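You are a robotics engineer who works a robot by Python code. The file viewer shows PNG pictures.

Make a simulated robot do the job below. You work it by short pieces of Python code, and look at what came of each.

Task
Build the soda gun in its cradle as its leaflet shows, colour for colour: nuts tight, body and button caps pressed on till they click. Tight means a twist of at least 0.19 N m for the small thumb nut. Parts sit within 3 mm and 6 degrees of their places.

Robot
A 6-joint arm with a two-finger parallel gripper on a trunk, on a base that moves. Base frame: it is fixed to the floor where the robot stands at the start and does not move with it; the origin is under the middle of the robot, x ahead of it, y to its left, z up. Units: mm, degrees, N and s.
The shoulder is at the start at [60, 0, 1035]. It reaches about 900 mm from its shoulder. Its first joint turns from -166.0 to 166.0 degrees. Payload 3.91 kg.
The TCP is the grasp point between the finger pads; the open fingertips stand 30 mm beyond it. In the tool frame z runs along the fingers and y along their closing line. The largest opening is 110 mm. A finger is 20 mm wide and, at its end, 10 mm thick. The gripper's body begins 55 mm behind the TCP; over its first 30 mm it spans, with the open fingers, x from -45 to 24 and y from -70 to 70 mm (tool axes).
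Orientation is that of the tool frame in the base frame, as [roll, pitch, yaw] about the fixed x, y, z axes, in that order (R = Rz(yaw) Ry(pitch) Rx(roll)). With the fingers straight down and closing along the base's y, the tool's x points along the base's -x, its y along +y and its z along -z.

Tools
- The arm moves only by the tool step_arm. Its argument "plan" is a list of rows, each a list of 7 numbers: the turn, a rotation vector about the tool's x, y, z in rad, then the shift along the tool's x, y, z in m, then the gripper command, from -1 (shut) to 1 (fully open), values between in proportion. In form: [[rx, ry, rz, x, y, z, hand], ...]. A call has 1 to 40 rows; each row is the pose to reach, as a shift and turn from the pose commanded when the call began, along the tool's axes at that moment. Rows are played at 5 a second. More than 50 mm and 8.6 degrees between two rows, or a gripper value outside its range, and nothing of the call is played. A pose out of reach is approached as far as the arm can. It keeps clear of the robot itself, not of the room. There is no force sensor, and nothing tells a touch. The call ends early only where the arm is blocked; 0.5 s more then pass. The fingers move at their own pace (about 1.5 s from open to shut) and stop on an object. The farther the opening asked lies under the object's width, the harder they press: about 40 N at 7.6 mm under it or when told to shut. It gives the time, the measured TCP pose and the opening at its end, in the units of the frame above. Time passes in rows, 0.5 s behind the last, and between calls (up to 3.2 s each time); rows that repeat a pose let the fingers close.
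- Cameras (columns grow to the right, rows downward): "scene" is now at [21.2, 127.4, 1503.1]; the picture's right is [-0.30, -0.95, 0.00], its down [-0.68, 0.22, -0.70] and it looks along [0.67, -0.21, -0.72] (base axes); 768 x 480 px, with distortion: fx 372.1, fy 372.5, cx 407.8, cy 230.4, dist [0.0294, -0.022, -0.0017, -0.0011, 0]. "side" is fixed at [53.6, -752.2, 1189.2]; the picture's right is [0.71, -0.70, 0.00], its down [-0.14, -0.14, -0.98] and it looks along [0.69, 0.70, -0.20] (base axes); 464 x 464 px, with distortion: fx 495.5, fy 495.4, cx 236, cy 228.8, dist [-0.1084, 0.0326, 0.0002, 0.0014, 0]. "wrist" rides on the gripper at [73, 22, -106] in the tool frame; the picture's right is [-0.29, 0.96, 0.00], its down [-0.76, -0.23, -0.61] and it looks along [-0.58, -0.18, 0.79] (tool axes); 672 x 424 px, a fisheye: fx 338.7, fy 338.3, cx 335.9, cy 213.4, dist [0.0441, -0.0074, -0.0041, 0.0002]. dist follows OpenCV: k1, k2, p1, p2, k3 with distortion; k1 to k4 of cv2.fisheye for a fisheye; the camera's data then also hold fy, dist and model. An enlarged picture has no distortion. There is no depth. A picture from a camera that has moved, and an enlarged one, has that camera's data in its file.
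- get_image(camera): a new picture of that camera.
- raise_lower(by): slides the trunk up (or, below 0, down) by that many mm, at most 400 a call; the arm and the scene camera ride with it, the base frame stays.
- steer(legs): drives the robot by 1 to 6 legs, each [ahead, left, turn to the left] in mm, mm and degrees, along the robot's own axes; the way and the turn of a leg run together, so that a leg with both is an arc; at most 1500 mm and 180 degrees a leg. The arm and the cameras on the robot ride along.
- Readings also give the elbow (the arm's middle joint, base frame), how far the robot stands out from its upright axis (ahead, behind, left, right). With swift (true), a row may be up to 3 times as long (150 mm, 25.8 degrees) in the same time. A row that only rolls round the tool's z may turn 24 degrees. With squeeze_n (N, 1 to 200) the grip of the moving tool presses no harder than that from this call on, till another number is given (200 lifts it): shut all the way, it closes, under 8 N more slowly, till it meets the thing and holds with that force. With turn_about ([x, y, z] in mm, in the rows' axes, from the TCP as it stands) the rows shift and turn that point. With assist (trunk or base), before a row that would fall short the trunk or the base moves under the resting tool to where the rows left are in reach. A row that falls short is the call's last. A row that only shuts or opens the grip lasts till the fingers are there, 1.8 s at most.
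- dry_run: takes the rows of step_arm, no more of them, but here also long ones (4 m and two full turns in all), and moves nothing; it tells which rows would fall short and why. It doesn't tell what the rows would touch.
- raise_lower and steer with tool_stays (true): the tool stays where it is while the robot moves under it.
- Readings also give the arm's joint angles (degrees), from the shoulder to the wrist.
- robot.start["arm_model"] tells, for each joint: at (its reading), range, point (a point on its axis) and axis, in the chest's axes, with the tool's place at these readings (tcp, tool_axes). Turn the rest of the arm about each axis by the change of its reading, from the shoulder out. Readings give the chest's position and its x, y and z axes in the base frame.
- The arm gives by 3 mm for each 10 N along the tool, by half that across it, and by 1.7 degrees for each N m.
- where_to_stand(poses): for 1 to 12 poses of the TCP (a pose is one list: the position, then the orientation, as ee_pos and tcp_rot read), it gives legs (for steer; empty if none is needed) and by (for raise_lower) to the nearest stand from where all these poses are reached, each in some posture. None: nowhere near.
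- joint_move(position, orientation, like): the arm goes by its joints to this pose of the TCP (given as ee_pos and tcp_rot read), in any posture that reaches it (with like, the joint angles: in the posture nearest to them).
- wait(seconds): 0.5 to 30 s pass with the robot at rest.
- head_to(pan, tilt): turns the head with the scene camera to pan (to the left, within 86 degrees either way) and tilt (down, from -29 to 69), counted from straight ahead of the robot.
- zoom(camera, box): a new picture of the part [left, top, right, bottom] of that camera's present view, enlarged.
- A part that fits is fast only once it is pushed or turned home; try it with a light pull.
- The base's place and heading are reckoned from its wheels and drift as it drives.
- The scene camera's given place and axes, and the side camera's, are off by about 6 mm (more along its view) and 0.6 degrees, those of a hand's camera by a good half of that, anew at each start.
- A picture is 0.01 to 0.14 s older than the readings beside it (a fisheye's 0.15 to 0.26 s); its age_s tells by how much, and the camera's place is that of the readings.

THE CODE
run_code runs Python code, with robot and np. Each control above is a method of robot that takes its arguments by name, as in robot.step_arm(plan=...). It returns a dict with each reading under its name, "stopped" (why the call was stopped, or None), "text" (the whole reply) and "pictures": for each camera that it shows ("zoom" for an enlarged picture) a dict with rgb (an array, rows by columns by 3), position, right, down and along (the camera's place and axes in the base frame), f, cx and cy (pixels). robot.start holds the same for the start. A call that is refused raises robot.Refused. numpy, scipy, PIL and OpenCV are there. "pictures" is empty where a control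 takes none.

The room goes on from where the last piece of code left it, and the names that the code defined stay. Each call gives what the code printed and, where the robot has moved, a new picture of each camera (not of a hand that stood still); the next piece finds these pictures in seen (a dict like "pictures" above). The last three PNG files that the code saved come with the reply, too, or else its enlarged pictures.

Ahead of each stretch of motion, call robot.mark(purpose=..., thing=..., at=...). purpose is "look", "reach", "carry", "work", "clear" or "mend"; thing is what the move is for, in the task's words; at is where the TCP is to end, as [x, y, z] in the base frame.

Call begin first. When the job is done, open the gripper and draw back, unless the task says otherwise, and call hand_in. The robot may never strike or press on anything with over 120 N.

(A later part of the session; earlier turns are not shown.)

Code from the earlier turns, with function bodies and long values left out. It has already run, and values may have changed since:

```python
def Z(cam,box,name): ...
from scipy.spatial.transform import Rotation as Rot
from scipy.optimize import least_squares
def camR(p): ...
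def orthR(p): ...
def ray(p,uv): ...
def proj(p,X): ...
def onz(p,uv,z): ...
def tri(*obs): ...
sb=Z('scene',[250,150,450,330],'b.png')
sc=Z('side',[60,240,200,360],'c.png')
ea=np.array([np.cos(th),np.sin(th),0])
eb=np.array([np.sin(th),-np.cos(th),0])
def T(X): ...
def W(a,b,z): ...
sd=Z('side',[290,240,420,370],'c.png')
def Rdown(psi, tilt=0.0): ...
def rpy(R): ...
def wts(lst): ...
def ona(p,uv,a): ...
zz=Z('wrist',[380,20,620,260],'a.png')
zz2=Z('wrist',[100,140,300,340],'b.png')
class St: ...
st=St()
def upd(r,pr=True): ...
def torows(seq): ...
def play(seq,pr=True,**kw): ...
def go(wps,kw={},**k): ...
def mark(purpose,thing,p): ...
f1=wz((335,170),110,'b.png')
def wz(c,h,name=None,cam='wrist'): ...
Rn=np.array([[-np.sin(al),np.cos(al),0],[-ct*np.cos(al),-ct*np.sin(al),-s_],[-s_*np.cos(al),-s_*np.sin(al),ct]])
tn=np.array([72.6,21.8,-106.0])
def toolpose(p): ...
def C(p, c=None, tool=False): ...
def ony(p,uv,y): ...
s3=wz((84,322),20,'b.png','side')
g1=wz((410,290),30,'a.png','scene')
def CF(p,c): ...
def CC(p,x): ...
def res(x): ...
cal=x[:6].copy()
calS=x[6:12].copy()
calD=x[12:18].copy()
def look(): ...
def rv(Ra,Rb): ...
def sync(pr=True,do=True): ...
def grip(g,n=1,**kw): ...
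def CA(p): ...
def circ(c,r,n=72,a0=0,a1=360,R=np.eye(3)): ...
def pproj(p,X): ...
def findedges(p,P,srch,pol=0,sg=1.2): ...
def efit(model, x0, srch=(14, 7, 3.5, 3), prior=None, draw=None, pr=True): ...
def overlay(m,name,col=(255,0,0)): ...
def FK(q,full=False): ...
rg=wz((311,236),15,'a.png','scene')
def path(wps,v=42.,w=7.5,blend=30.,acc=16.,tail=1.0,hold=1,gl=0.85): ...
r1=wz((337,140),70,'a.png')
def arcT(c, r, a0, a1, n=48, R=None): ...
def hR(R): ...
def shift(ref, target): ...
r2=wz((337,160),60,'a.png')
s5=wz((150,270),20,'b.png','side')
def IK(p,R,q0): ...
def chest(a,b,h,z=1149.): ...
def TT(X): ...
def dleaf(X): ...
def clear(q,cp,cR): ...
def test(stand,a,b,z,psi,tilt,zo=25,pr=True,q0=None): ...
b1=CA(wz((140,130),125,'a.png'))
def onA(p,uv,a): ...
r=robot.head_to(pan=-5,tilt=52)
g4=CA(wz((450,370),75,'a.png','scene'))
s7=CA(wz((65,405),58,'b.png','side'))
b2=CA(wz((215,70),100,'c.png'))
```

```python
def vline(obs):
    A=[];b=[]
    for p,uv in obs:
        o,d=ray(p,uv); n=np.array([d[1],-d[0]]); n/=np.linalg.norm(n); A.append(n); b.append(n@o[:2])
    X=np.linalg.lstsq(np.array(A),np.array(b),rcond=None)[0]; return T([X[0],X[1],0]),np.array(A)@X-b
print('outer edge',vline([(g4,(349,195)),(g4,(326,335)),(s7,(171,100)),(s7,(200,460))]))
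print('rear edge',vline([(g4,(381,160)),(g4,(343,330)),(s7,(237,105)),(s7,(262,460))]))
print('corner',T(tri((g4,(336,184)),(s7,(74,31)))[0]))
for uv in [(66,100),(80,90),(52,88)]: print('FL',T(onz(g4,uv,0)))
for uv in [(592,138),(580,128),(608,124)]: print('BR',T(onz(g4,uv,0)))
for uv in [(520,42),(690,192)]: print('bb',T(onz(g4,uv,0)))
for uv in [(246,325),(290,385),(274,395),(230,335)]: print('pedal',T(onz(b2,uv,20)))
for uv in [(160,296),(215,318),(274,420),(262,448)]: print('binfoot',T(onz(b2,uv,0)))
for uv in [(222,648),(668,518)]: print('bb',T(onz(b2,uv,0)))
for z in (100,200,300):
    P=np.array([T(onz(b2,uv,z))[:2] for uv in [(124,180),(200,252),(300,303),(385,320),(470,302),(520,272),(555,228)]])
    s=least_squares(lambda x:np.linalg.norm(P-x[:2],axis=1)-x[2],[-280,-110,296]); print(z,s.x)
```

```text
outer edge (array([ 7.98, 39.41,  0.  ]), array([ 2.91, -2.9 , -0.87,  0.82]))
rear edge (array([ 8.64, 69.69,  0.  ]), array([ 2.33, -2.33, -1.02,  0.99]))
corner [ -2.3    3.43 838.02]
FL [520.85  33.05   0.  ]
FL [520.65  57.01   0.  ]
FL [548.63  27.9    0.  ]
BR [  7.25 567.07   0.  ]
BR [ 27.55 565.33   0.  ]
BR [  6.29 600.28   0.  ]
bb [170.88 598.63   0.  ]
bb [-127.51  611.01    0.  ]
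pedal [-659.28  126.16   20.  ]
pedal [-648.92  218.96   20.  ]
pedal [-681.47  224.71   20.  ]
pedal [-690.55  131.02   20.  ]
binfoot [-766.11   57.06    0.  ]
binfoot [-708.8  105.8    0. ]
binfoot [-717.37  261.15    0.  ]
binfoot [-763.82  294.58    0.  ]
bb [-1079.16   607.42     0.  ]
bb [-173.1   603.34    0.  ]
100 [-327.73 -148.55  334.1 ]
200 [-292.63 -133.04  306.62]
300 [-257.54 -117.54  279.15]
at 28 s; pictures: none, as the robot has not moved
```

```python
def base(): 
    x,y,h=st.r['robot x, y, heading']; return np.r_[T([x,y,0])[:2],35-h]
def legs_to(*tg):
    cur=base(); L=[]
    for a,b,h in tg:
        d=np.array([a,b])-cur[:2]; dh=h-cur[2]; m=np.radians(cur[2]+dh/2); k=1 if abs(dh)<1e-3 else np.radians(dh)/2/np.sin(np.radians(dh)/2)
        L.append([round(float(k*(d[0]*np.cos(m)+d[1]*np.sin(m))),1),round(float(k*(d[0]*np.sin(m)-d[1]*np.cos(m))),1),round(float(-dh),1)]); cur=np.array([a,b,h],float)
    return L
L=legs_to((-336,-30,15),(-331,125,15)); print(L)
r=robot.steer(legs=L); upd(r); print(base(),T(r['chest position']))
```

```text
[[-9.4, -101.3, 20.0], [44.9, -148.4, -0.0]]
t 29.9 stop stopped in leg 1: the robot was blocked (the scanner: something stands in the base's way); the commanded pose is now the measured one T [  75.52  109.03 1216.5 ] err [-1.66 -0.47  0.12] rerr [-0.07  0.05 -0.08] grip 45.8 q [-3.1, 10.6, 0.0, 90.0, 0.0, 79.2, 58.1]
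[-284.92 -117.35   35.  ] [-280.86 -116.7  1148.8 ]
at 30 s; pictures: scene, wrist, side
```

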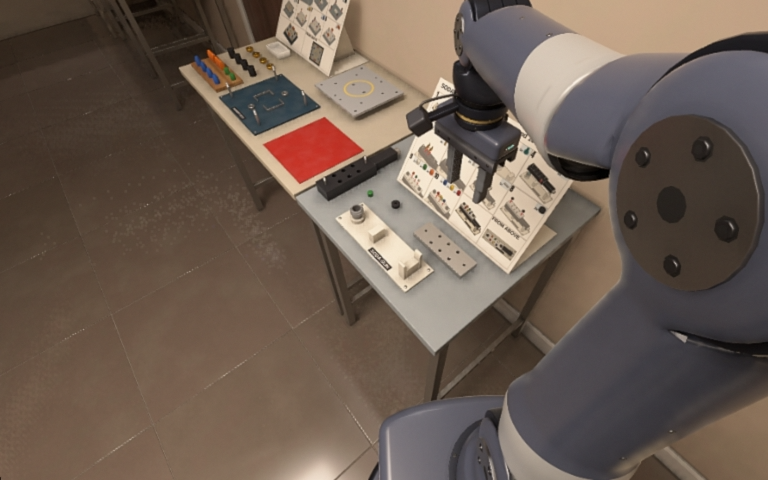

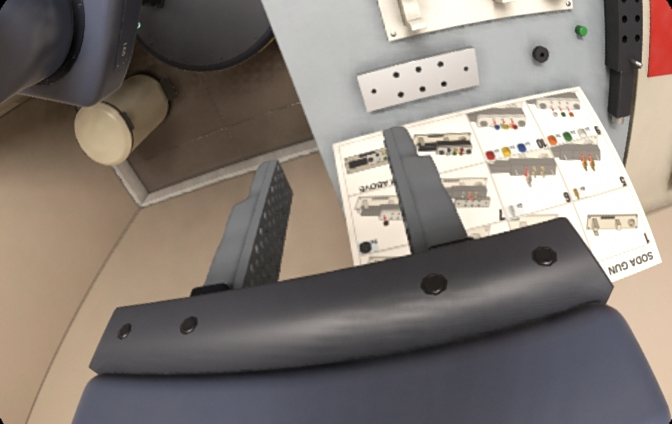

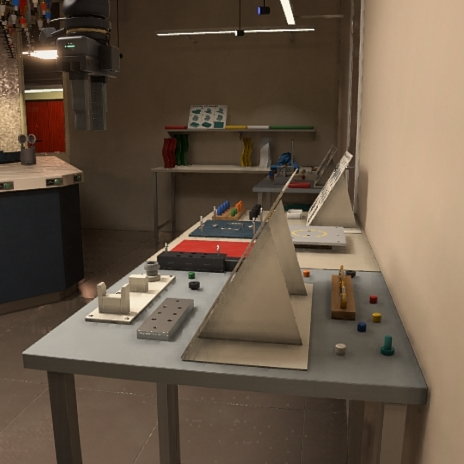

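```python
def wts(lst):
    r=robot.where_to_stand(poses=[[float(v) for v in list(W(a,b,z))+list(rpy(Rdown(ps,t)))] for a,b,z,ps,t in lst])
    legs=r.get('legs'); out=''
    if legs is not None:
        x,y,h=st.r['robot x, y, heading']
        for l in legs:
            t=np.radians(l[2]); hh=np.radians(h)
            if abs(t)<1e-6: dx,dy=l[0],l[1]
            else: dx=(l[0]*np.sin(t)-l[1]*(1-np.cos(t)))/t; dy=(l[0]*(1-np.cos(t))+l[1]*np.sin(t))/t
            x+=dx*np.cos(hh)-dy*np.sin(hh); y+=dx*np.sin(hh)+dy*np.cos(hh); h+=l[2]
        out=(T([x,y,0])[:2],35-h)
    print(lst,'->',legs,r.get('by'),out)
for l in [[(107,576,886,90,12)],[(107,576,886,90,0)],[(200,576,886,90,0)],[(250,576,870,90,0)],[(300,576,870,90,0)],[(350,576,870,90,12)],[(330,515,890,0,0)],[(380,515,890,0,0)],[(445,515,890,0,15)],[(-100,600,890,0,0)],[(-300,600,890,0,0)],[(-500,600,890,0,0)],[(-900,400,890,0,0)],[(0,700,890,0,0)],[(0,800,890,0,0)],[(0,900,890,0,0)],[(-200,950,890,0,0)]]: wts(l)
```

```text
[(107, 576, 886, 90, 12)] -> None None 
[(107, 576, 886, 90, 0)] -> None None 
[(200, 576, 886, 90, 0)] -> None None 
[(250, 576, 870, 90, 0)] -> None None 
[(300, 576, 870, 90, 0)] -> None None 
[(350, 576, 870, 90, 12)] -> None None 
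[(330, 515, 890, 0, 0)] -> None None 
[(380, 515, 890, 0, 0)] -> None None 
[(445, 515, 890, 0, 15)] -> None None 
[(-100, 600, 890, 0, 0)] -> None None 
[(-300, 600, 890, 0, 0)] -> None None 
[(-500, 600, 890, 0, 0)] -> None None 
[(-900, 400, 890, 0, 0)] -> None None 
[(0, 700, 890, 0, 0)] -> None None 
[(0, 800, 890, 0, 0)] -> None None 
[(0, 900, 890, 0, 0)] -> None None 
[(-200, 950, 890, 0, 0)] -> None None
at 30 s; pictures: scene, wrist, side
```

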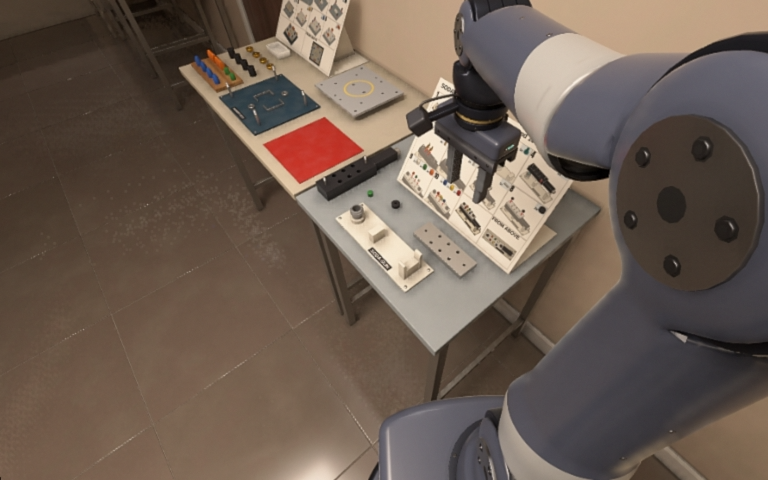

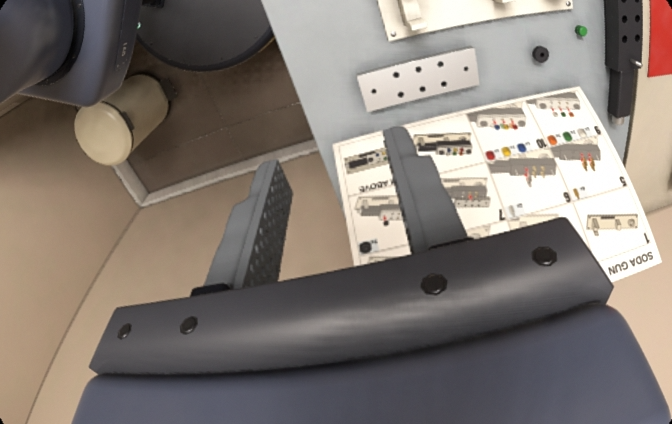

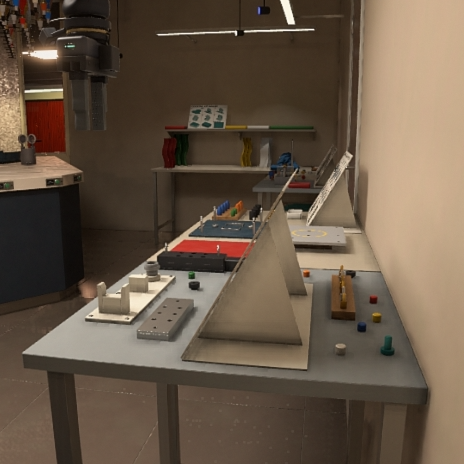

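```python
for l in [[(529,150,875,90,0)],[(514,434,868,90,0)],[(-1200,-200,890,180,0)],[(-1100,200,890,180,0)],[(-300,480,890,90,0)],[(-300,540,890,90,0)],[(-300,570,890,90,0)],[(0,500,890,90,0)],[(100,500,890,90,0)],[(-600,500,890,90,0)],[(-300,-1100,890,-90,0)],[(110,580,875,0,0)]]: wts(l)
```

```text
[(529, 150, 875, 90, 0)] -> [[225.0, 375.0, 0.0]] 0.0 (array([ 114.48, -295.47]), 35.0)
[(514, 434, 868, 90, 0)] -> [[450.0, 450.0, 0.0]] 0.0 (array([ 341.81, -227.85]), 35.0)
[(-1200, -200, 890, 180, 0)] -> None None 
[(-1100, 200, 890, 180, 0)] -> None None 
[(-300, 480, 890, 90, 0)] -> [] 0.0 (array([-284.92, -117.35]), 35.0)
[(-300, 540, 890, 90, 0)] -> [] 0.0 (array([-284.92, -117.35]), 35.0)
[(-300, 570, 890, 90, 0)] -> [] 0.0 (array([-284.92, -117.35]), 35.0)
[(0, 500, 890, 90, 0)] -> [] 0.0 (array([-284.92, -117.35]), 35.0)
[(100, 500, 890, 90, 0)] -> None None 
[(-600, 500, 890, 90, 0)] -> None None 
[(-300, -1100, 890, -90, 0)] -> [[-225.0, 450.0, 0.0]] 0.0 (array([-211.12, -615.02]), 35.0)
[(110, 580, 875, 0, 0)] -> None None
at 30 s; pictures: scene, wrist, side
```

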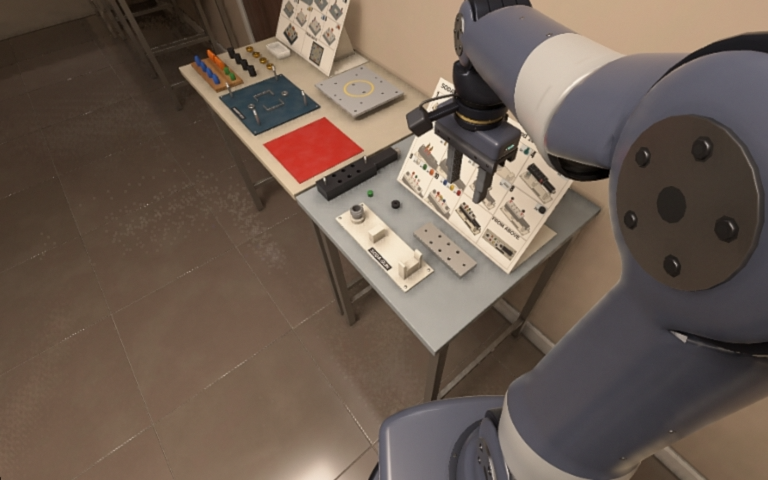

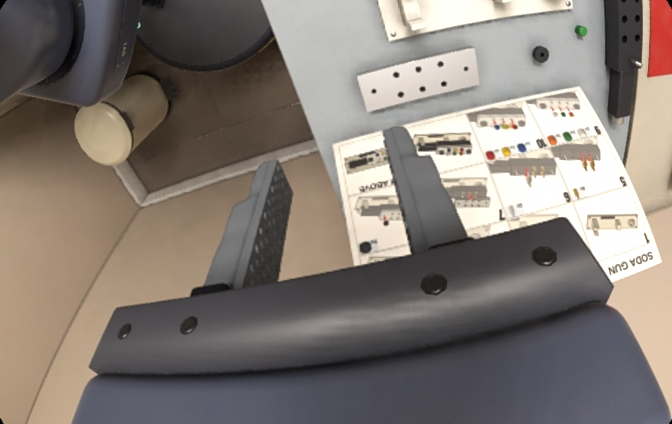

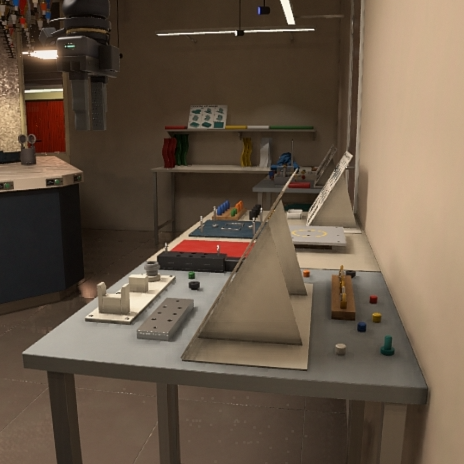

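```python
def base(): 
    A=np.array(st.r['chest axes']); return np.r_[T(st.r['chest position'])[:2],35-np.degrees(np.arctan2(A[0,1],A[0,0]))]
L=legs_to((-312,-130,15),(-312,125,15)); print(L)
r=robot.steer(legs=L); upd(r); print(base(),r['robot x, y, heading'])
```

```text
[[-34.0, -1.1, 20.0], [66.0, -246.3, -0.0]]
t 32.1 stop stopped in leg 1: the robot was blocked (the scanner: something stands in the base's way); the commanded pose is now the measured one T [  78.27  102.66 1217.9 ] err [ 1.1  -6.84  1.52] rerr [-0.05  0.18  0.92] grip 45.8 q [-3.1, 10.6, 0.0, 90.0, 0.0, 79.2, 58.1]
[-282.63 -117.82   34.18] [17.5, -61.1, 1.0]
at 32 s; pictures: scene, wrist, side
```

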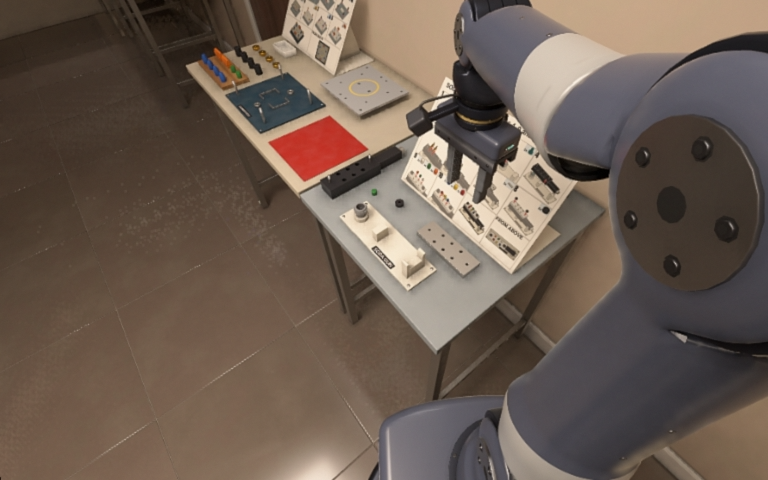

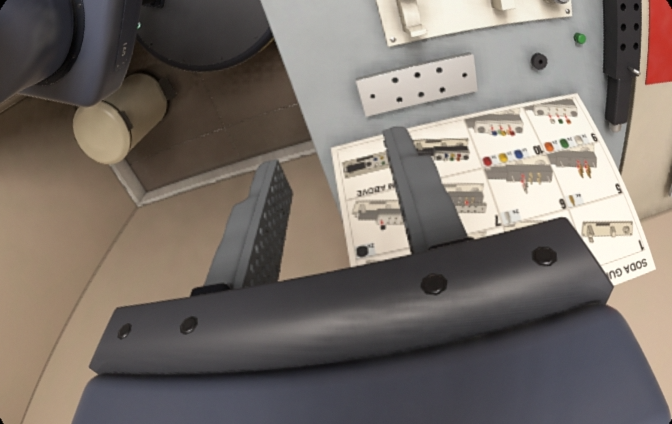

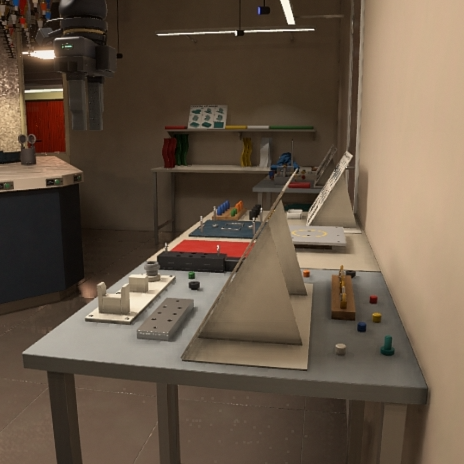

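```python
sync()
b3=CA(wz((90,130),90,'a.png'))
b4=CA(wz((90,300),120,'b.png'))
for l in [[(-600,500,890,90,0)],[(100,500,890,90,0)],[(-1000,-200,890,180,0)],[(-1000,-400,890,180,0)],[(-1000,-700,890,180,0)],[(-900,-1000,890,180,0)],[(-900,-1400,890,180,0)],[(-950,-100,890,180,0)],[(-900,-100,890,180,0)],[(-850,-100,890,180,0)],[(1200,300,890,90,0)],[(700,480,890,90,0)]]: wts(l)
```

```text
actual [  78.45  102.71 1215.94] minus cmd [ 1.28 -6.8  -0.44] rot [-0.12 -0.03  0.93]
[(-600, 500, 890, 90, 0)] -> None None 
[(100, 500, 890, 90, 0)] -> None None 
[(-1000, -200, 890, 180, 0)] -> None None 
[(-1000, -400, 890, 180, 0)] -> None None 
[(-1000, -700, 890, 180, 0)] -> None None 
[(-900, -1000, 890, 180, 0)] -> None None 
[(-900, -1400, 890, 180, 0)] -> [[-675.0, 1125.0, 0.0], [0.0, 0.0, -90.0]] 0.0 (array([ -210.48, -1425.47]), 124.0)
[(-950, -100, 890, 180, 0)] -> None None 
[(-900, -100, 890, 180, 0)] -> [[0.0, 75.0, 0.0], [0.0, 0.0, -90.0]] 0.0 (array([-238.03, -177.52]), 124.0)
[(-850, -100, 890, 180, 0)] -> [[0.0, 75.0, 0.0], [0.0, 0.0, -90.0]] 0.0 (array([-238.03, -177.52]), 124.0)
[(1200, 300, 890, 90, 0)] -> [[975.0, 750.0, 0.0]] 0.0 (array([ 947.73, -191.91]), 34.0)
[(700, 480, 890, 90, 0)] -> [[1125.0, 600.0, 0.0], [0.0, 0.0, -30.0]] -200.0 (array([988.21,  16.32]), 64.0)
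at 32 s; pictures: scene, wrist, side, a.png, b.png
```

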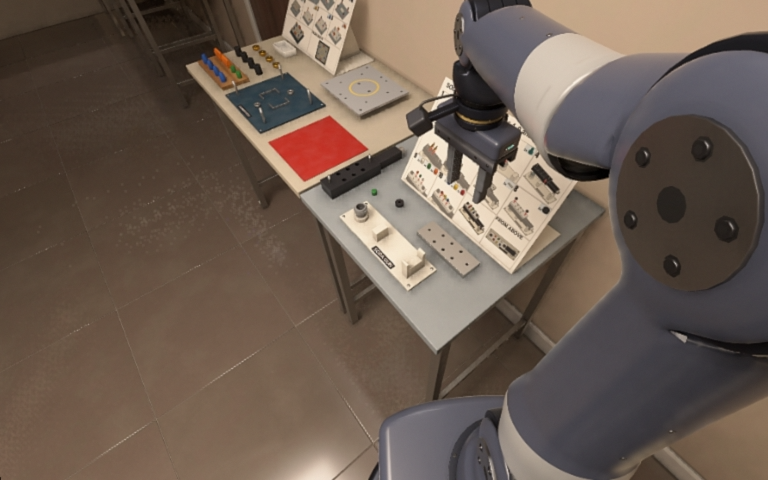

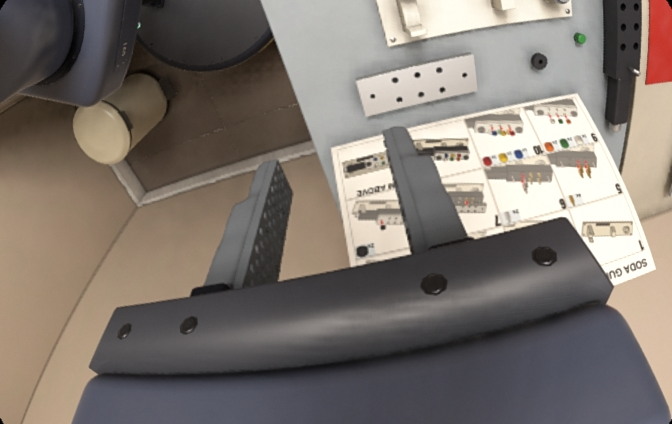

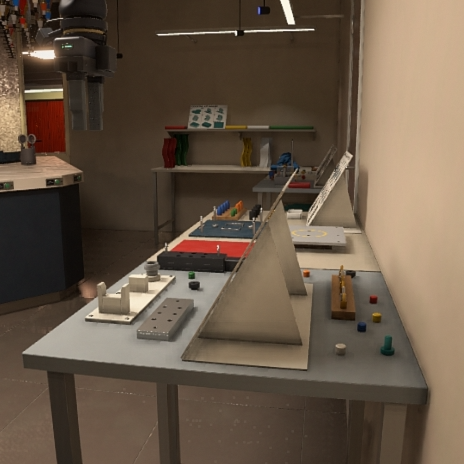

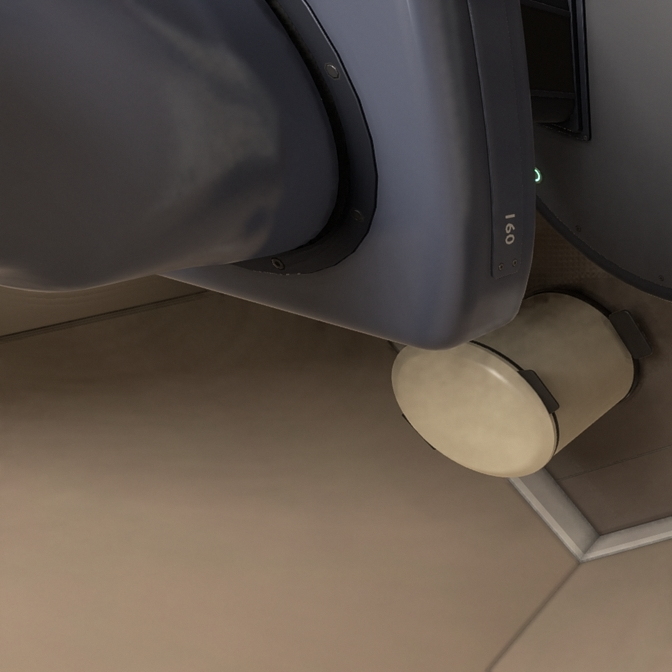

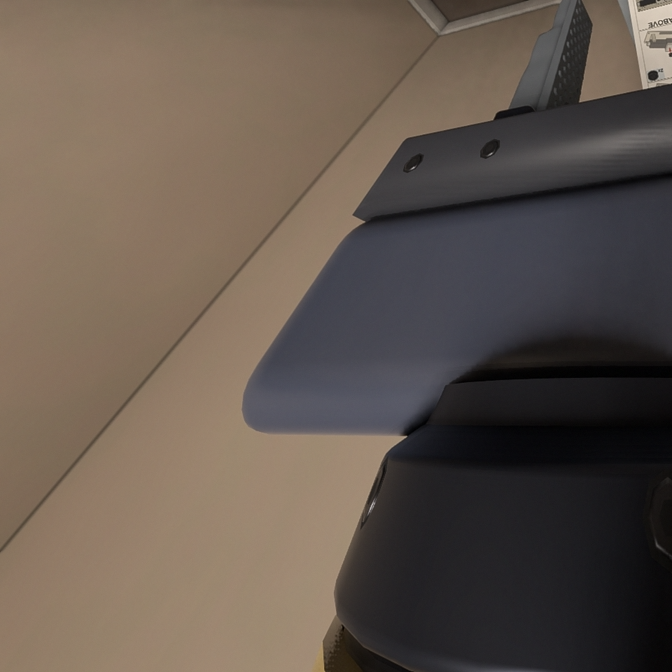

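```python
mark('mend','way to the diffuser',W(107,576,886))
L=legs_to((-278,-235,34),(-304,-235,0),(-304,125,0)); print(L)
r=robot.steer(legs=L); upd(r); print(base(),r['robot x, y, heading'])
```

```text
[[-61.8, 99.6, 0.2], [-25.2, -7.7, 34.0], [0.0, -360.0, -0.0]]
t 36.7 stop stopped in leg 2: the robot was blocked (the scanner: something stands in the base's way); the commanded pose is now the measured one T [ 107.49  -73.67 1217.7 ] err [  29.04 -176.37    1.76] rerr [-0.12 -0.04  9.09] grip 45.8 q [-3.1, 10.6, 0.0, 90.0, 0.0, 79.2, 58.1]
[-283.12 -233.77   25.1 ] [-57.3, 32.8, 9.9]
at 37 s; pictures: scene, wrist, side
```

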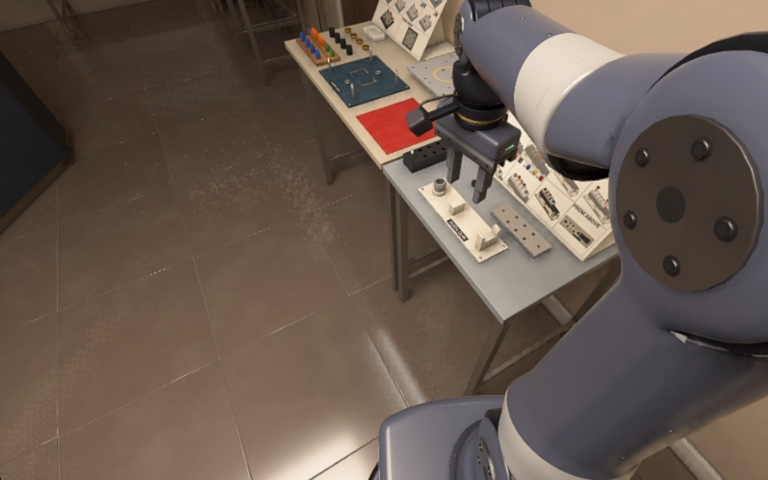

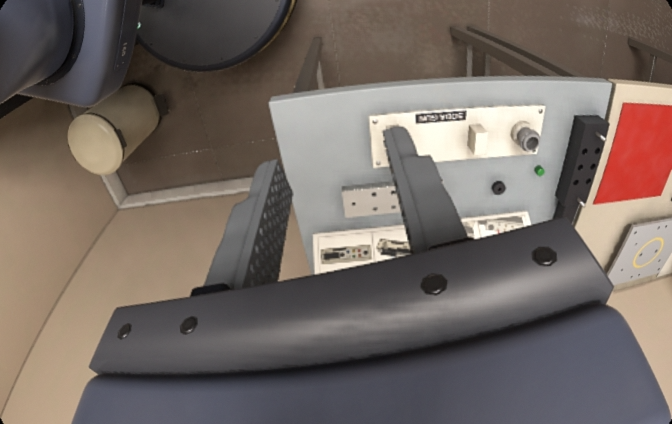

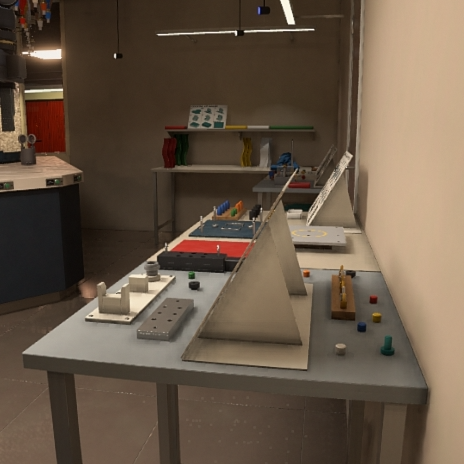

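```python
sync()
b5=CA(wz((70,100),70,'a.png'))
def vl(p,uvs):
    out=[]
    for uv in uvs:
        o,d=ray(p,uv); o=T(o); dd=np.array([d@ea,d@eb]); out.append(np.r_[o[:2],np.degrees(np.arctan2(dd[1],dd[0]))%360,o[1]+dd[1]/dd[0]*(-1083-o[0]),o[1]+dd[1]/dd[0]*(-583-o[0])])
    print(np.array(out))
vl(b1,[(232,338),(100,375),(0,403)]); vl(b1,[(175,315),(0,355)])
vl(b3,[(210,293),(0,338)])
print(T(onz(b1,(232,338),80)),T(onz(b1,(232,338),0)))
b6=CA(wz((240,50),90,'b.png'))
```

```text
actual [ 107.41  -73.18 1216.06] minus cmd [  28.96 -175.89    0.12] rot [ 0.08 -0.1   9.07]
[[ 121.08  -19.    183.59  -94.57  -63.19]
 [ 121.08  -19.    183.78  -98.61  -65.55]
 [ 121.08  -19.    183.89 -100.8   -66.83]]
[[ 121.08  -19.    186.5  -156.14  -99.19]
 [ 121.08  -19.    186.57 -157.71 -100.11]]
[[ 99.24  32.67 186.09 -93.41 -40.09]
 [ 99.24  32.67 186.17 -95.14 -41.09]]
[-1112.96   -96.45    80.  ] [-1201.03  -101.98     0.  ]
at 37 s; pictures: a.png, b.png
```

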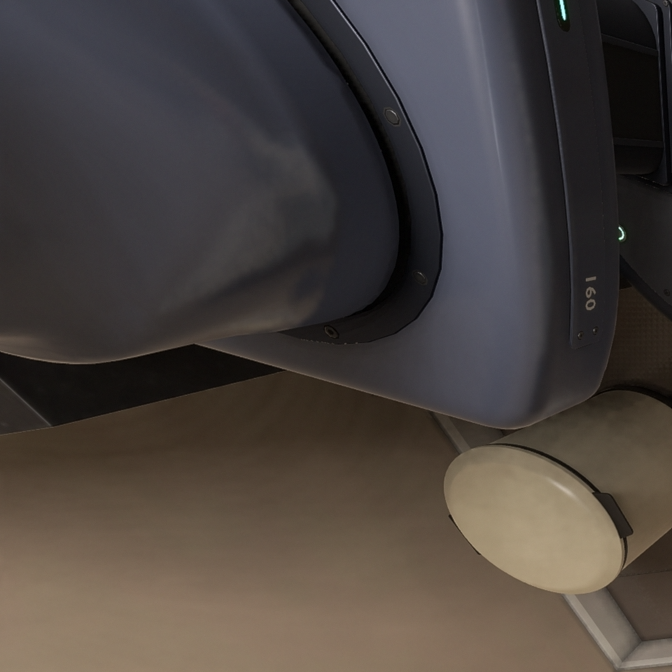

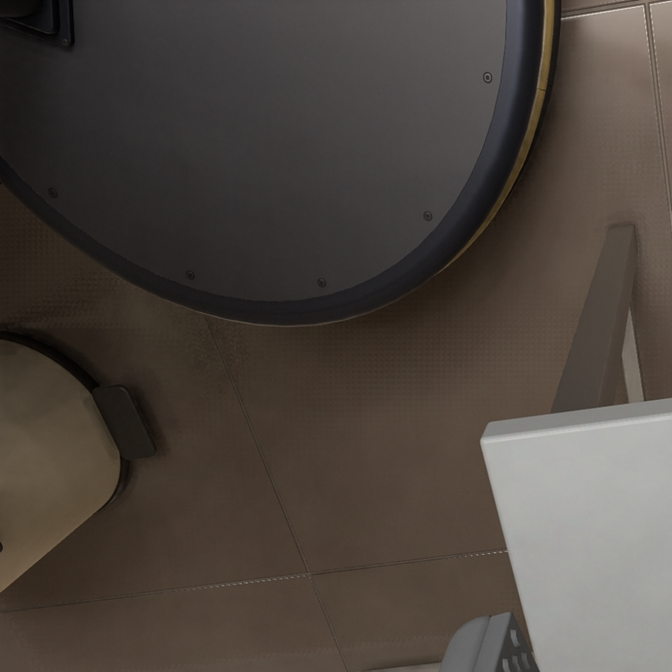

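```python
print('cab front edge',vline([(b1,(175,315)),(b1,(0,355)),(b5,(280,372)),(b5,(0,435))]))
vl(b5,[(280,372),(0,435)])
for uv in [(609,226),(634,225)]: print('leg foot',T(onz(b6,uv,0)))
print('tab corner',T(onz(b6,(481,441),839)))
for z in (200,250,300):
    P=np.array([T(onz(b6,uv,z))[:2] for uv in [(53,192),(190,275),(322,283),(428,216),(487,77)]])
    s=least_squares(lambda x:np.linalg.norm(P-x[:2],axis=1)-x[2],[-280,-230,296]); print(z,s.x)
wt=C(st.w,tool=True)
for uv,z in [((117,307),-55),((567,217),-55)]: print(onz(wt,uv,z))
for stand in [(-279,-90,60),(-283,-50,60)]:
    print(stand)
    for psi in (90,75,60,45,30):
        for tilt in (10,20,30,40):
            q,e,c=test(stand,106,580,863,psi,tilt,pr=False)
            if e<1 and c[0]>0 and c[2]>-5: print(psi,tilt,np.round(q),c)
```

```text
cab front edge (array([-597.26, -101.29,    0.  ]), array([ 0.47, -0.46,  0.83, -0.84]))
[[ 117.09 -145.5   176.39  -69.84 -101.36]
 [ 117.09 -145.5   176.53  -72.65 -103.  ]]
leg foot [ 7.38 33.96  0.  ]
leg foot [37.56 36.59  0.  ]
tab corner [ -1.7    4.92 839.  ]
200 [-309.75 -240.95  264.21]
250 [-290.62 -236.68  252.36]
300 [-271.49 -232.4   240.52]
[ 23.08 -52.38 -55.  ]
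[ 22.74  54.72 -55.  ]
(-279, -90, 60)
45 40 [  4.  73.   0.  58.  50.  16. -64.] (6, 'fore', 4)
(-283, -50, 60)
90 10 [-4. 79.  0. 35. -7. 58. 37.] (5, 'fore', 12)
45 40 [  2.  69.   0.  67.  68.  11. -81.] (6, 'fore', 4)
at 37 s; pictures: none, as the robot has not moved
```

```python
mark('reach','body',W(529,165,880))
L=legs_to((40,-335,55),(305,-212,80)); print(L)
r=robot.steer(legs=L); upd(r); print(base(),r['robot x, y, heading'])
sync()
```

```text
[[184.3, 288.7, -29.9], [216.8, 199.3, -25.0]]
t 40.6 stop None T [ 386.98  189.17 1217.  ] err [279.57 262.35   0.94] rerr [  0.08   0.09 -54.68] grip 45.8 q [-3.1, 10.5, 0.0, 90.0, 0.0, 79.2, 58.1]
[ 291.33 -223.4    79.68] [425.7, 358.5, -44.7]
actual [ 388.49  187.86 1216.82] minus cmd [281.08 261.05   0.76] rot [ -0.     0.2  -54.59]
at 41 s; pictures: scene, wrist, side
```

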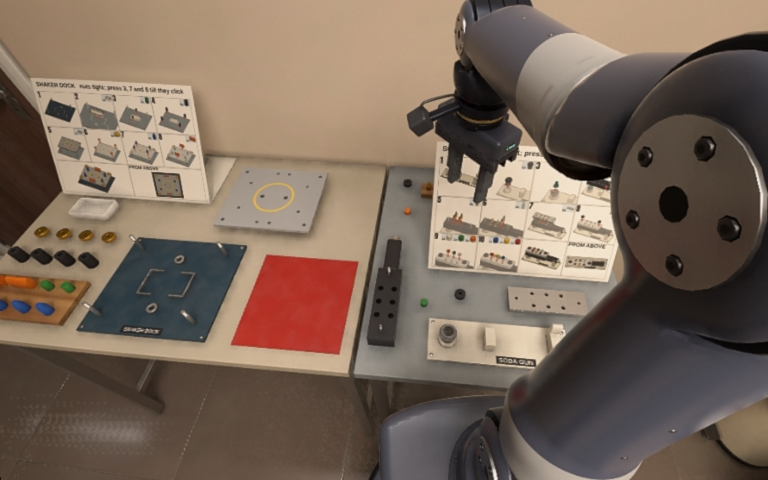

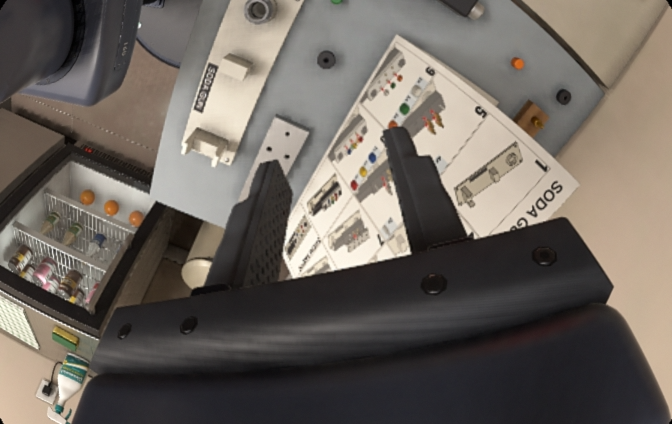

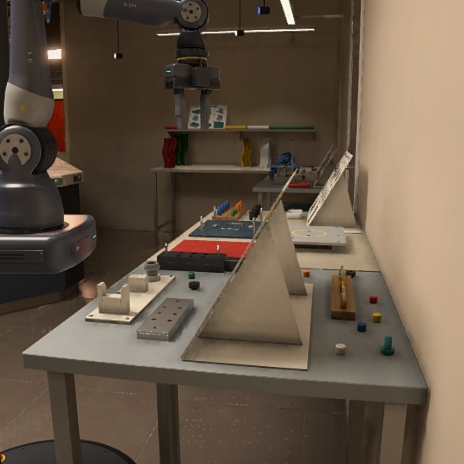

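```python
st.G=[np.zeros(3)]
def Gm(g):
    R=Rot.from_euler('z',g[2],degrees=True).as_matrix(); c=W(300,200,0); return R,c-R@c+g[0]*ea+g[1]*eb
def applyG(p,g=None):
    g=(p['G'][0] if 'G' in p else np.zeros(3)) if g is None else g
    R,t=Gm(g); q=dict(p); q['position']=R@np.array(p['position'])+t
    q['right'],q['down'],q['along']=orthR(p)@R.T; return q
def toolpose(p,g=None):
    p=applyG(p,g); R=orthR(p).T@Rn; return np.array(p['position'])-R@tn,R
def C(p,c=None,tool=False,g=None):
    c=cal if c is None else c
    tp,R=(np.zeros(3),np.eye(3)) if tool else toolpose(p,g)
    Rc=Rn@Rot.from_rotvec(c[:3],degrees=True).as_matrix().T@R.T
    q=dict(p); q['position']=tp+R@(tn+c[3:]); q['right'],q['down'],q['along']=Rc; return q
def CA(p,g=None):
    if p['cam']=='wrist': return C(p,g=g)
    return CF(applyG(p,g),calS) if p['cam']=='scene' else CF(p,calD)
_wz=wz
def wz(c,h,name=None,cam='wrist'):
    p=_wz(c,h,name,cam); p['G']=st.G; return p
def img(cam):
    p=robot.get_image(camera=cam)['pictures'][cam]; p['cam']=cam; p['G']=st.G; return p
def look():
    p=img('wrist'); st.w=p; st.ap,st.aR=toolpose(p); return p
def upd(r,pr=True):
    R,t=Gm(st.G[0]); st.r=r; st.p=R@np.array(r['ee_pos'],float)+t; st.R=R@Rot.from_euler('xyz',r['tcp_rot'],degrees=True).as_matrix()
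    if pr: print('t',r['time_s'],'stop',r['stopped'],'T',T(st.p),'grip',r['grip_width'],'q',r['joint angles'])
def base():
    R,t=Gm(st.G[0]); A=R@np.array(st.r['chest axes']).T; return np.r_[T(R@st.r['chest position']+t)[:2],35-np.degrees(np.arctan2(A[1,0],A[0,0]))]
def mark(purpose,thing,p):
    R,t=Gm(st.G[0]); robot.mark(purpose=purpose,thing=thing,at=[round(float(x),1) for x in R.T@(np.array(p)-t)])
def zat(X,h,name=None,cam='wrist'):
    p=st.w if cam=='wrist' else img(cam); return wz(proj(CA(p),X),h,name,cam)
look()
h1=wz((490,315),70,'a.png','scene')
h2=wz((385,290),65,'b.png','scene')
h3=wz((535,85),55,'c.png')
```

```text
at 41 s; pictures: a.png, b.png, c.png
```

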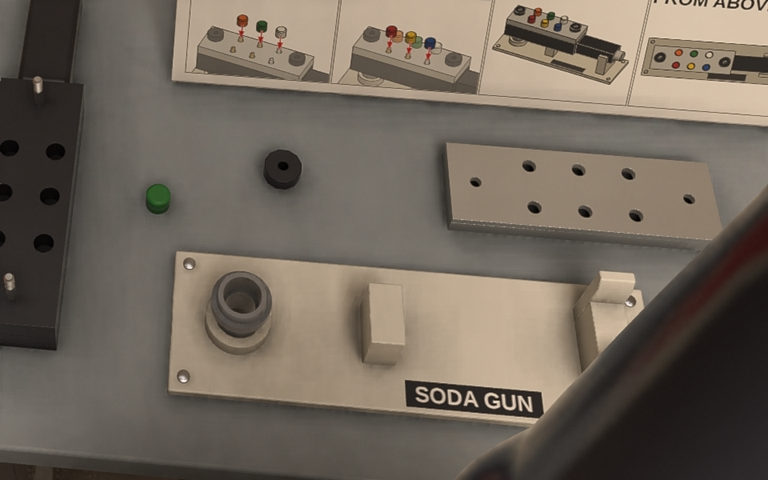

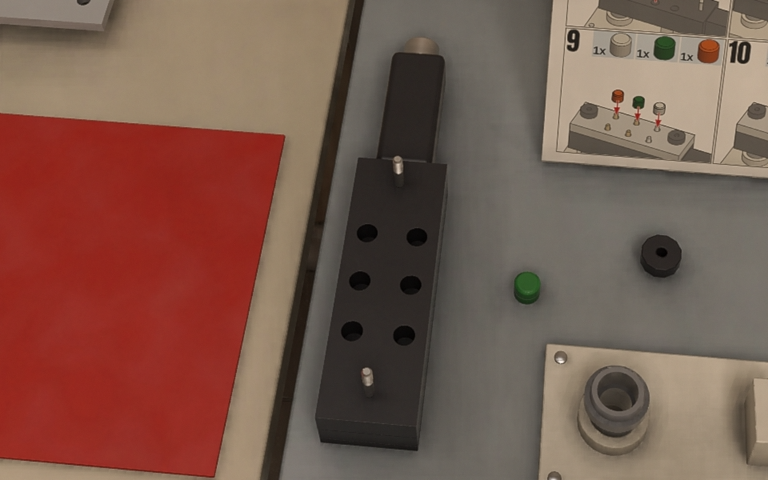

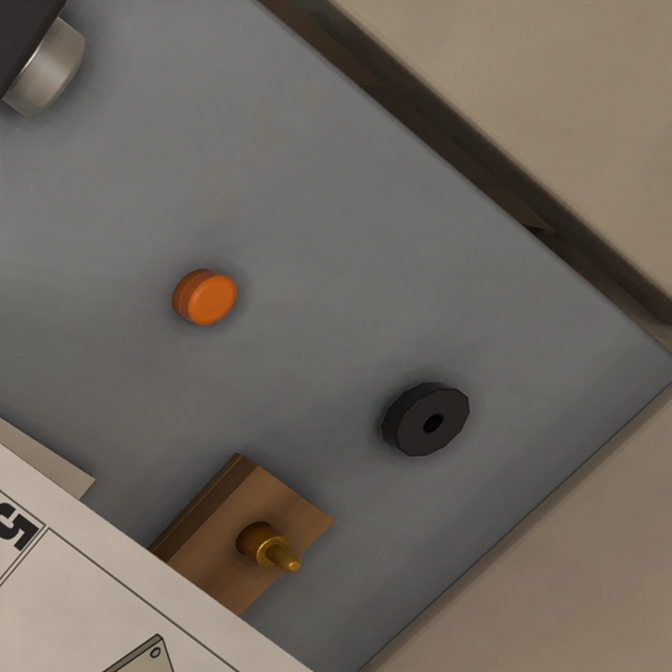

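```python
h4=wz((270,85),85,'a.png')
h5=wz((190,268),42,'b.png','side')
h6=wz((415,197),22,'c.png','scene')
```

```text
at 41 s; pictures: a.png, b.png, c.png
```

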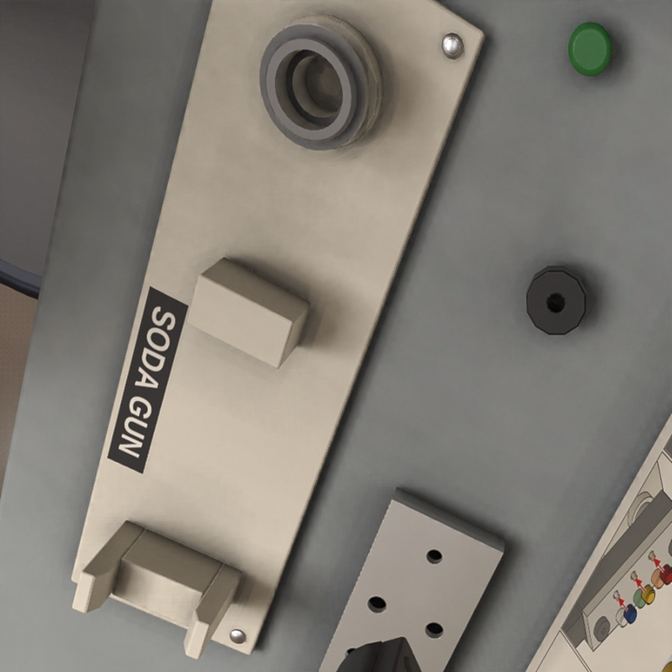

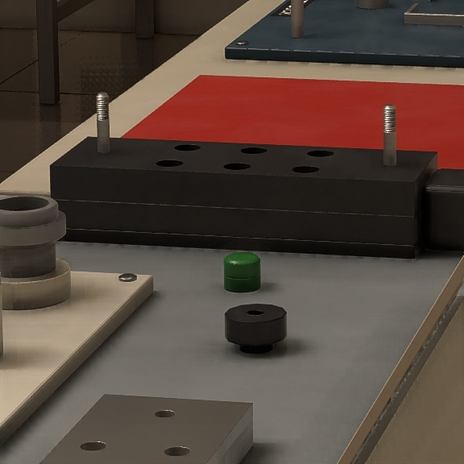

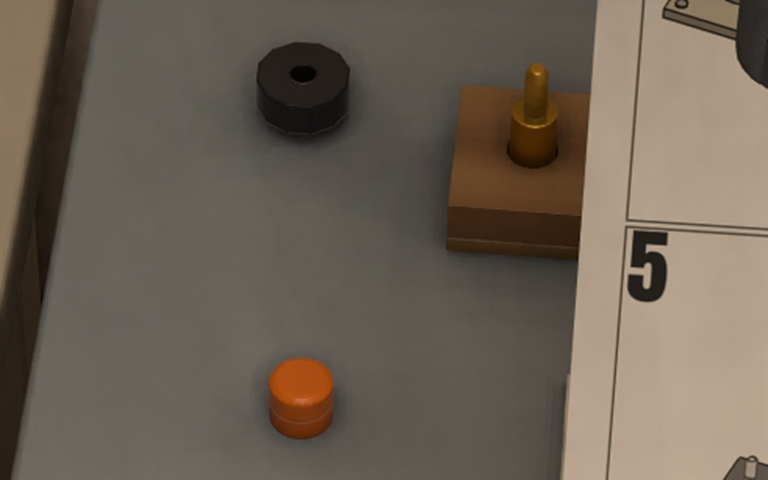

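```python
k1=wz((335,160),75,'a.png')
k2=wz((193,112),22,'b.png','side')
k3=wz((468,185),24,'c.png','scene')
```

```text
at 41 s; pictures: a.png, b.png, c.png
```

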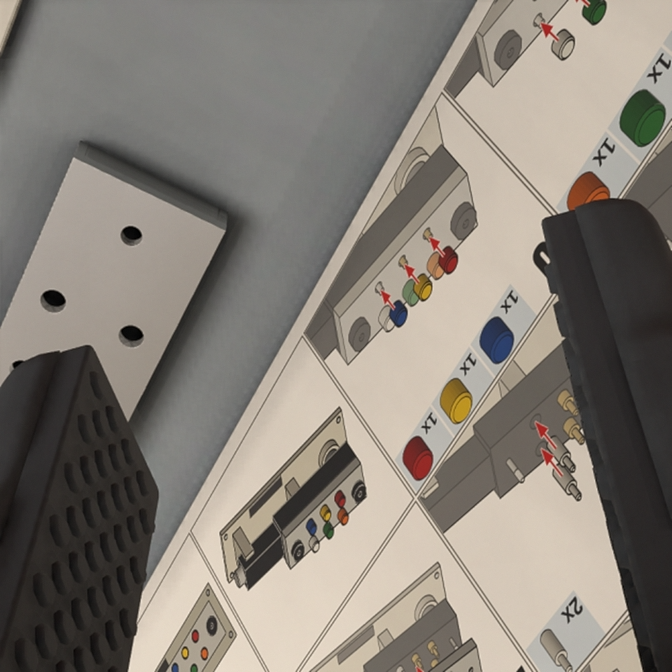

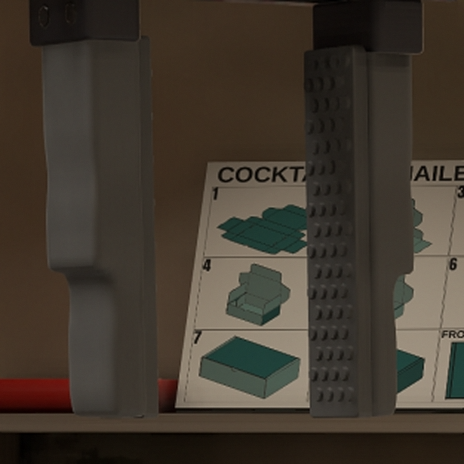

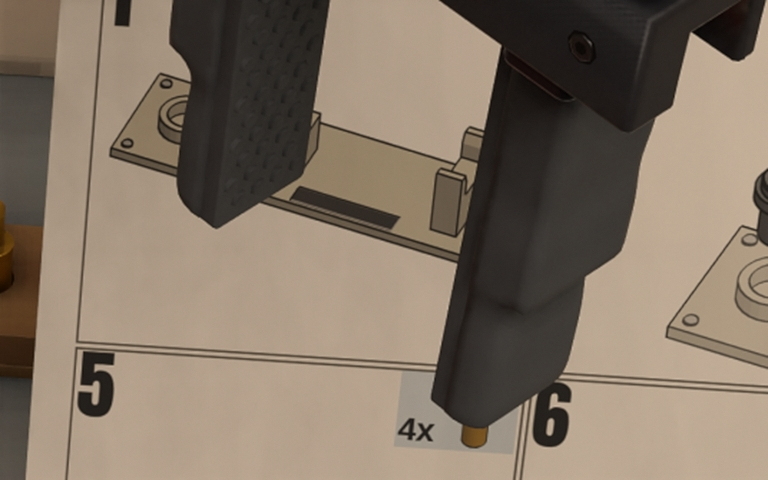

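```python
obs={'scr1':[(sb,(513,337)),(sc,(226,289)),(zz,(112,341)),(f1,(412,430)),(g1,(294,131)),(h1,(630,301)),(h4,(237,636))],
'scr2':[(sb,(455,395)),(zz,(189,262)),(g1,(122,305))],
'scr3':[(sb,(225,242)),(zz,(382,463)),(h1,(183,376)),(rg,(82,306)),(r1,(661,363))],'scr4':[(sb,(285,197)),(sc,(370,151)),(rg,(416,59)),(h1,(189,263)),(h2,(561,357)),(h4,(453,45)),(h5,(128,277))],
'noz':[(sb,(540,399)),(sc,(80,274)),(zz,(114,230)),(f1,(345,200)),(s3,(221,133)),(g1,(373,318))],
'pR':[(zz,(7,378)),(sb,(609,305)),(sc,(318,318)),(h1,(689,199))],'pL':[(zz,(122,468)),(sb,(483,234)),(sc,(391,231)),(h1,(476,182)),(h4,(434,556)),(h5,(165,414)),(k1,(131,235))],
'pn1':[(zz,(53,390)),(sb,(563,296)),(sc,(313,291)),(f1,(275,541)),(h1,(636,216))],'pn2':[(zz,(80,412)),(sb,(533,279)),(sc,(331,270)),(f1,(355,585)),(h1,(586,211))],'pn3':[(zz,(107,434)),(sb,(504,262)),(sc,(349,251)),(h1,(535,207)),(h4,(377,604)),(h5,(93,446)),(k1,(53,301))],
'pf1':[(zz,(27,416)),(sb,(584,275)),(sc,(367,294)),(f1,(222,595)),(h1,(628,174))],'pf2':[(zz,(54,438)),(sb,(554,258)),(sc,(382,273)),(f1,(301,636)),(h1,(579,170))],'pf3':[(zz,(80,458)),(sb,(525,242)),(sc,(398,254)),(h1,(529,166)),(h4,(434,630)),(h5,(177,451)),(k1,(131,336))],
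'nut':[(sb,(383,174)),(sc,(445,172)),(zz,(207,535)),(h1,(283,166)),(h2,(662,252)),(h4,(555,303)),(h5,(256,313))],'green':[(sb,(303,159)),(sc,(437,140)),(h1,(158,194)),(h2,(527,283)),(h4,(591,49)),(h5,(242,256))],
'stud1':[(sb,(162,132)),(sc,(354,44)),(h1,(9,278)),(h2,(367,372)),(h5,(103,93))],'stud2':[(sb,(273,62)),(h1,(38,81)),(h2,(398,160)),(h5,(390,106))],
'nozP':[(h1,(242,297)),(h2,(617,392)),(h4,(314,89)),(h5,(27,204)),(r2,(326,503)),(s5,(252,150))],
'bL3':[(h2,(367,233)),(h5,(320,153))],'bL2':[(h2,(360,281)),(h5,(254,150))],'bL1':[(h2,(352,331)),(h5,(187,147))],
'bR3':[(h2,(417,237)),(h5,(306,169))],'bR2':[(h2,(411,285)),(h5,(237,166))],'bR1':[(h2,(404,335)),(h5,(170,163))],
'orange':[(h3,(211,299)),(h6,(302,381)),(sd,(57,110))],'nut2':[(h3,(433,423)),(h6,(303,73)),(sd,(212,111))],'v6':[(h3,(293,565)),(h6,(537,68)),(sd,(181,90))],
'rk1':[(h3,(334,521)),(h6,(462,87)),(sd,(214,125))],'rk2':[(h3,(258,465)),(h6,(449,206)),(sd,(145,123))]}
keys=list(obs)
Fpics=[h1,h2,h3,h4,h6,k1,k3]
fo=[(zz,(150,348),1,1,110.3),(zz,(153,425),-1,1,110.3),(zz2,(438,149),1,-1,110.3),(zz2,(490,237),-1,-1,110.3),(k1,(89,346),1,-1,45.8),(k1,(159,497),-1,-1,45.8),(k1,(543,220),1,1,45.8),
 (k2,(310,417),1,1,45.8),(k2,(358,418),-1,1,45.8),(k2,(146,418),-1,-1,45.8),(k3,(216,228),1,1,45.8),(k3,(303,173),-1,1,45.8),(k3,(432,400),1,-1,45.8)]
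def CC(p,x):
    g=x[21:24] if any(p is q for q in Fpics) else np.zeros(3)
    if p['cam']=='wrist':
        q=C(p,x[:6],g=g)
        if p is f1: q['position']=q['position']+x[24:27]
        return q
    return CF(applyG(p,g),x[6:12]) if p['cam']=='scene' else CF(p,x[12:18])
def res(x):
    out=[x[:3]/.35,x[3:6]/3.5,x[6:9]/.6,x[9:12]/6,x[12:15]/.6,x[15:18]/6,[(x[19]-10)/0.5,(x[20]-30)/0.3,(x[18]-.5)/1],x[24:27]/2]
    X=x[27:].reshape(-1,3); cc={}
    for k,Xk in zip(keys,X):
        for p,uv in obs[k]:
            if id(p) not in cc: cc[id(p)]=CC(p,x)
            out.append((pproj(cc[id(p)],Xk)[0]-uv)/max(0.8,p['f']/1000))
    tp1,R1=toolpose(k1,x[21:24])
    for p,uv,sx,sy,wd in fo:
        Xt=np.array([sx*x[19],sy*(wd/2+x[18]),x[20]])
        if p['cam']=='wrist': out.append((pproj(C(p,x[:6],tool=True),Xt)[0]-uv)/max(1.5,p['f']/600))
        else: out.append((pproj(CC(p,x),tp1+R1@Xt)[0]-uv)/2.5)
    return np.concatenate(out)
X0=np.array([tri(*[(CA(p),uv) for p,uv in obs[k]])[0] for k in keys])
s=least_squares(res,np.r_[cal,calS,calD,.5,10,30,0,0,0,0,0,0,X0.ravel()],loss='soft_l1')
x=s.x; sig=np.sqrt(np.diag(np.linalg.inv(s.jac.T@s.jac)))
print('wrist',x[:6],sig[:6]);print('scene',x[6:12]);print('side',x[12:18]);print('fing',x[18:21],sig[18:21],'G',x[21:24],sig[21:24],x[24:27]);print('rms',np.sqrt(np.mean(s.fun**2)),s.fun[-26:])
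PT={}
for k,Xk,sg in zip(keys,x[27:].reshape(-1,3),sig[27:].reshape(-1,3)): PT[k]=T(Xk); print(k,T(Xk),sg)
xB=x.copy()
```

```text
wrist [-0.02 -0.47 -0.16 -1.94 -0.69  5.98] [0.06 0.06 0.08 0.34 0.27 0.58]
scene [-0.66  0.41  0.42  2.74  3.75 10.07]
side [-0.2   0.08  0.13 -1.87 -1.34  6.67]
fing [ 0.58  9.75 29.98] [0.16 0.12 0.3 ] G [ 6.2 -2.1 -0. ] [1.03 0.68 0.11] [0.8  1.81 1.73]
rms 0.6232943144951143 [ 0.19 -0.36  1.65 -0.22 -2.1   0.09 -0.8  -0.42  0.28 -0.08 -0.12 -0.28 -0.78  0.41 -0.39  0.29 -0.18 -0.03  4.84  0.49 -0.42  0.07  0.44  0.04 -0.69 -0.52]
scr1 [154.66 121.63 850.02] [0.52 0.38 1.26]
scr2 [155.15  50.32 848.87] [0.93 0.55 2.03]
scr3 [423.68  47.68 849.78] [0.7  0.6  1.56]
scr4 [424.68 118.53 850.33] [1.   0.54 1.4 ]
noz [ 87.64  69.78 881.23] [0.56 0.41 1.26]
pR [109.3  191.85 857.44] [0.63 0.55 1.35]
pL [244.17 190.2  857.53] [0.71 0.41 1.28]
pn1 [144.84 176.47 857.33] [0.64 0.44 1.29]
pn2 [176.34 176.01 857.43] [0.73 0.44 1.32]
pn3 [208.29 175.91 857.45] [0.65 0.42 1.28]
pf1 [145.04 206.33 857.27] [0.72 0.51 1.33]
pf2 [176.83 205.86 857.63] [0.75 0.47 1.32]
pf3 [208.49 205.68 857.34] [0.67 0.45 1.28]
nut [367.58 190.15 856.15] [1.01 0.47 1.38]
green [447.49 162.47 854.31] [1.09 0.52 1.44]
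stud1 [528.55  74.9  903.88] [1.31 0.88 1.39]
stud2 [529.95 209.9  903.59] [1.51 0.78 1.53]
nozP [393.88  84.39 887.78] [0.84 0.35 1.32]
bL3 [544.84 174.04 876.69] [1.58 1.05 1.75]
bL2 [544.31 142.34 876.56] [1.53 1.04 1.75]
bL1 [544.03 110.44 876.72] [1.5  1.05 1.77]
bR3 [514.9  174.57 876.61] [1.49 1.01 1.69]
bR2 [514.39 142.64 876.68] [1.45 1.01 1.7 ]
bR1 [514.36 111.1  876.57] [1.41 1.02 1.71]
orange [512.39 429.18 853.64] [1.66 0.91 1.82]
nut2 [522.92 534.98 856.29] [1.94 1.24 1.99]
v6 [460.97 510.56 886.6 ] [1.68 1.11 1.7 ]
rk1 [480.73 533.39 857.98] [1.77 1.15 1.82]
rk2 [481.05 489.36 857.38] [1.71 1.09 1.85]
at 41 s; pictures: none, as the robot has not moved
```

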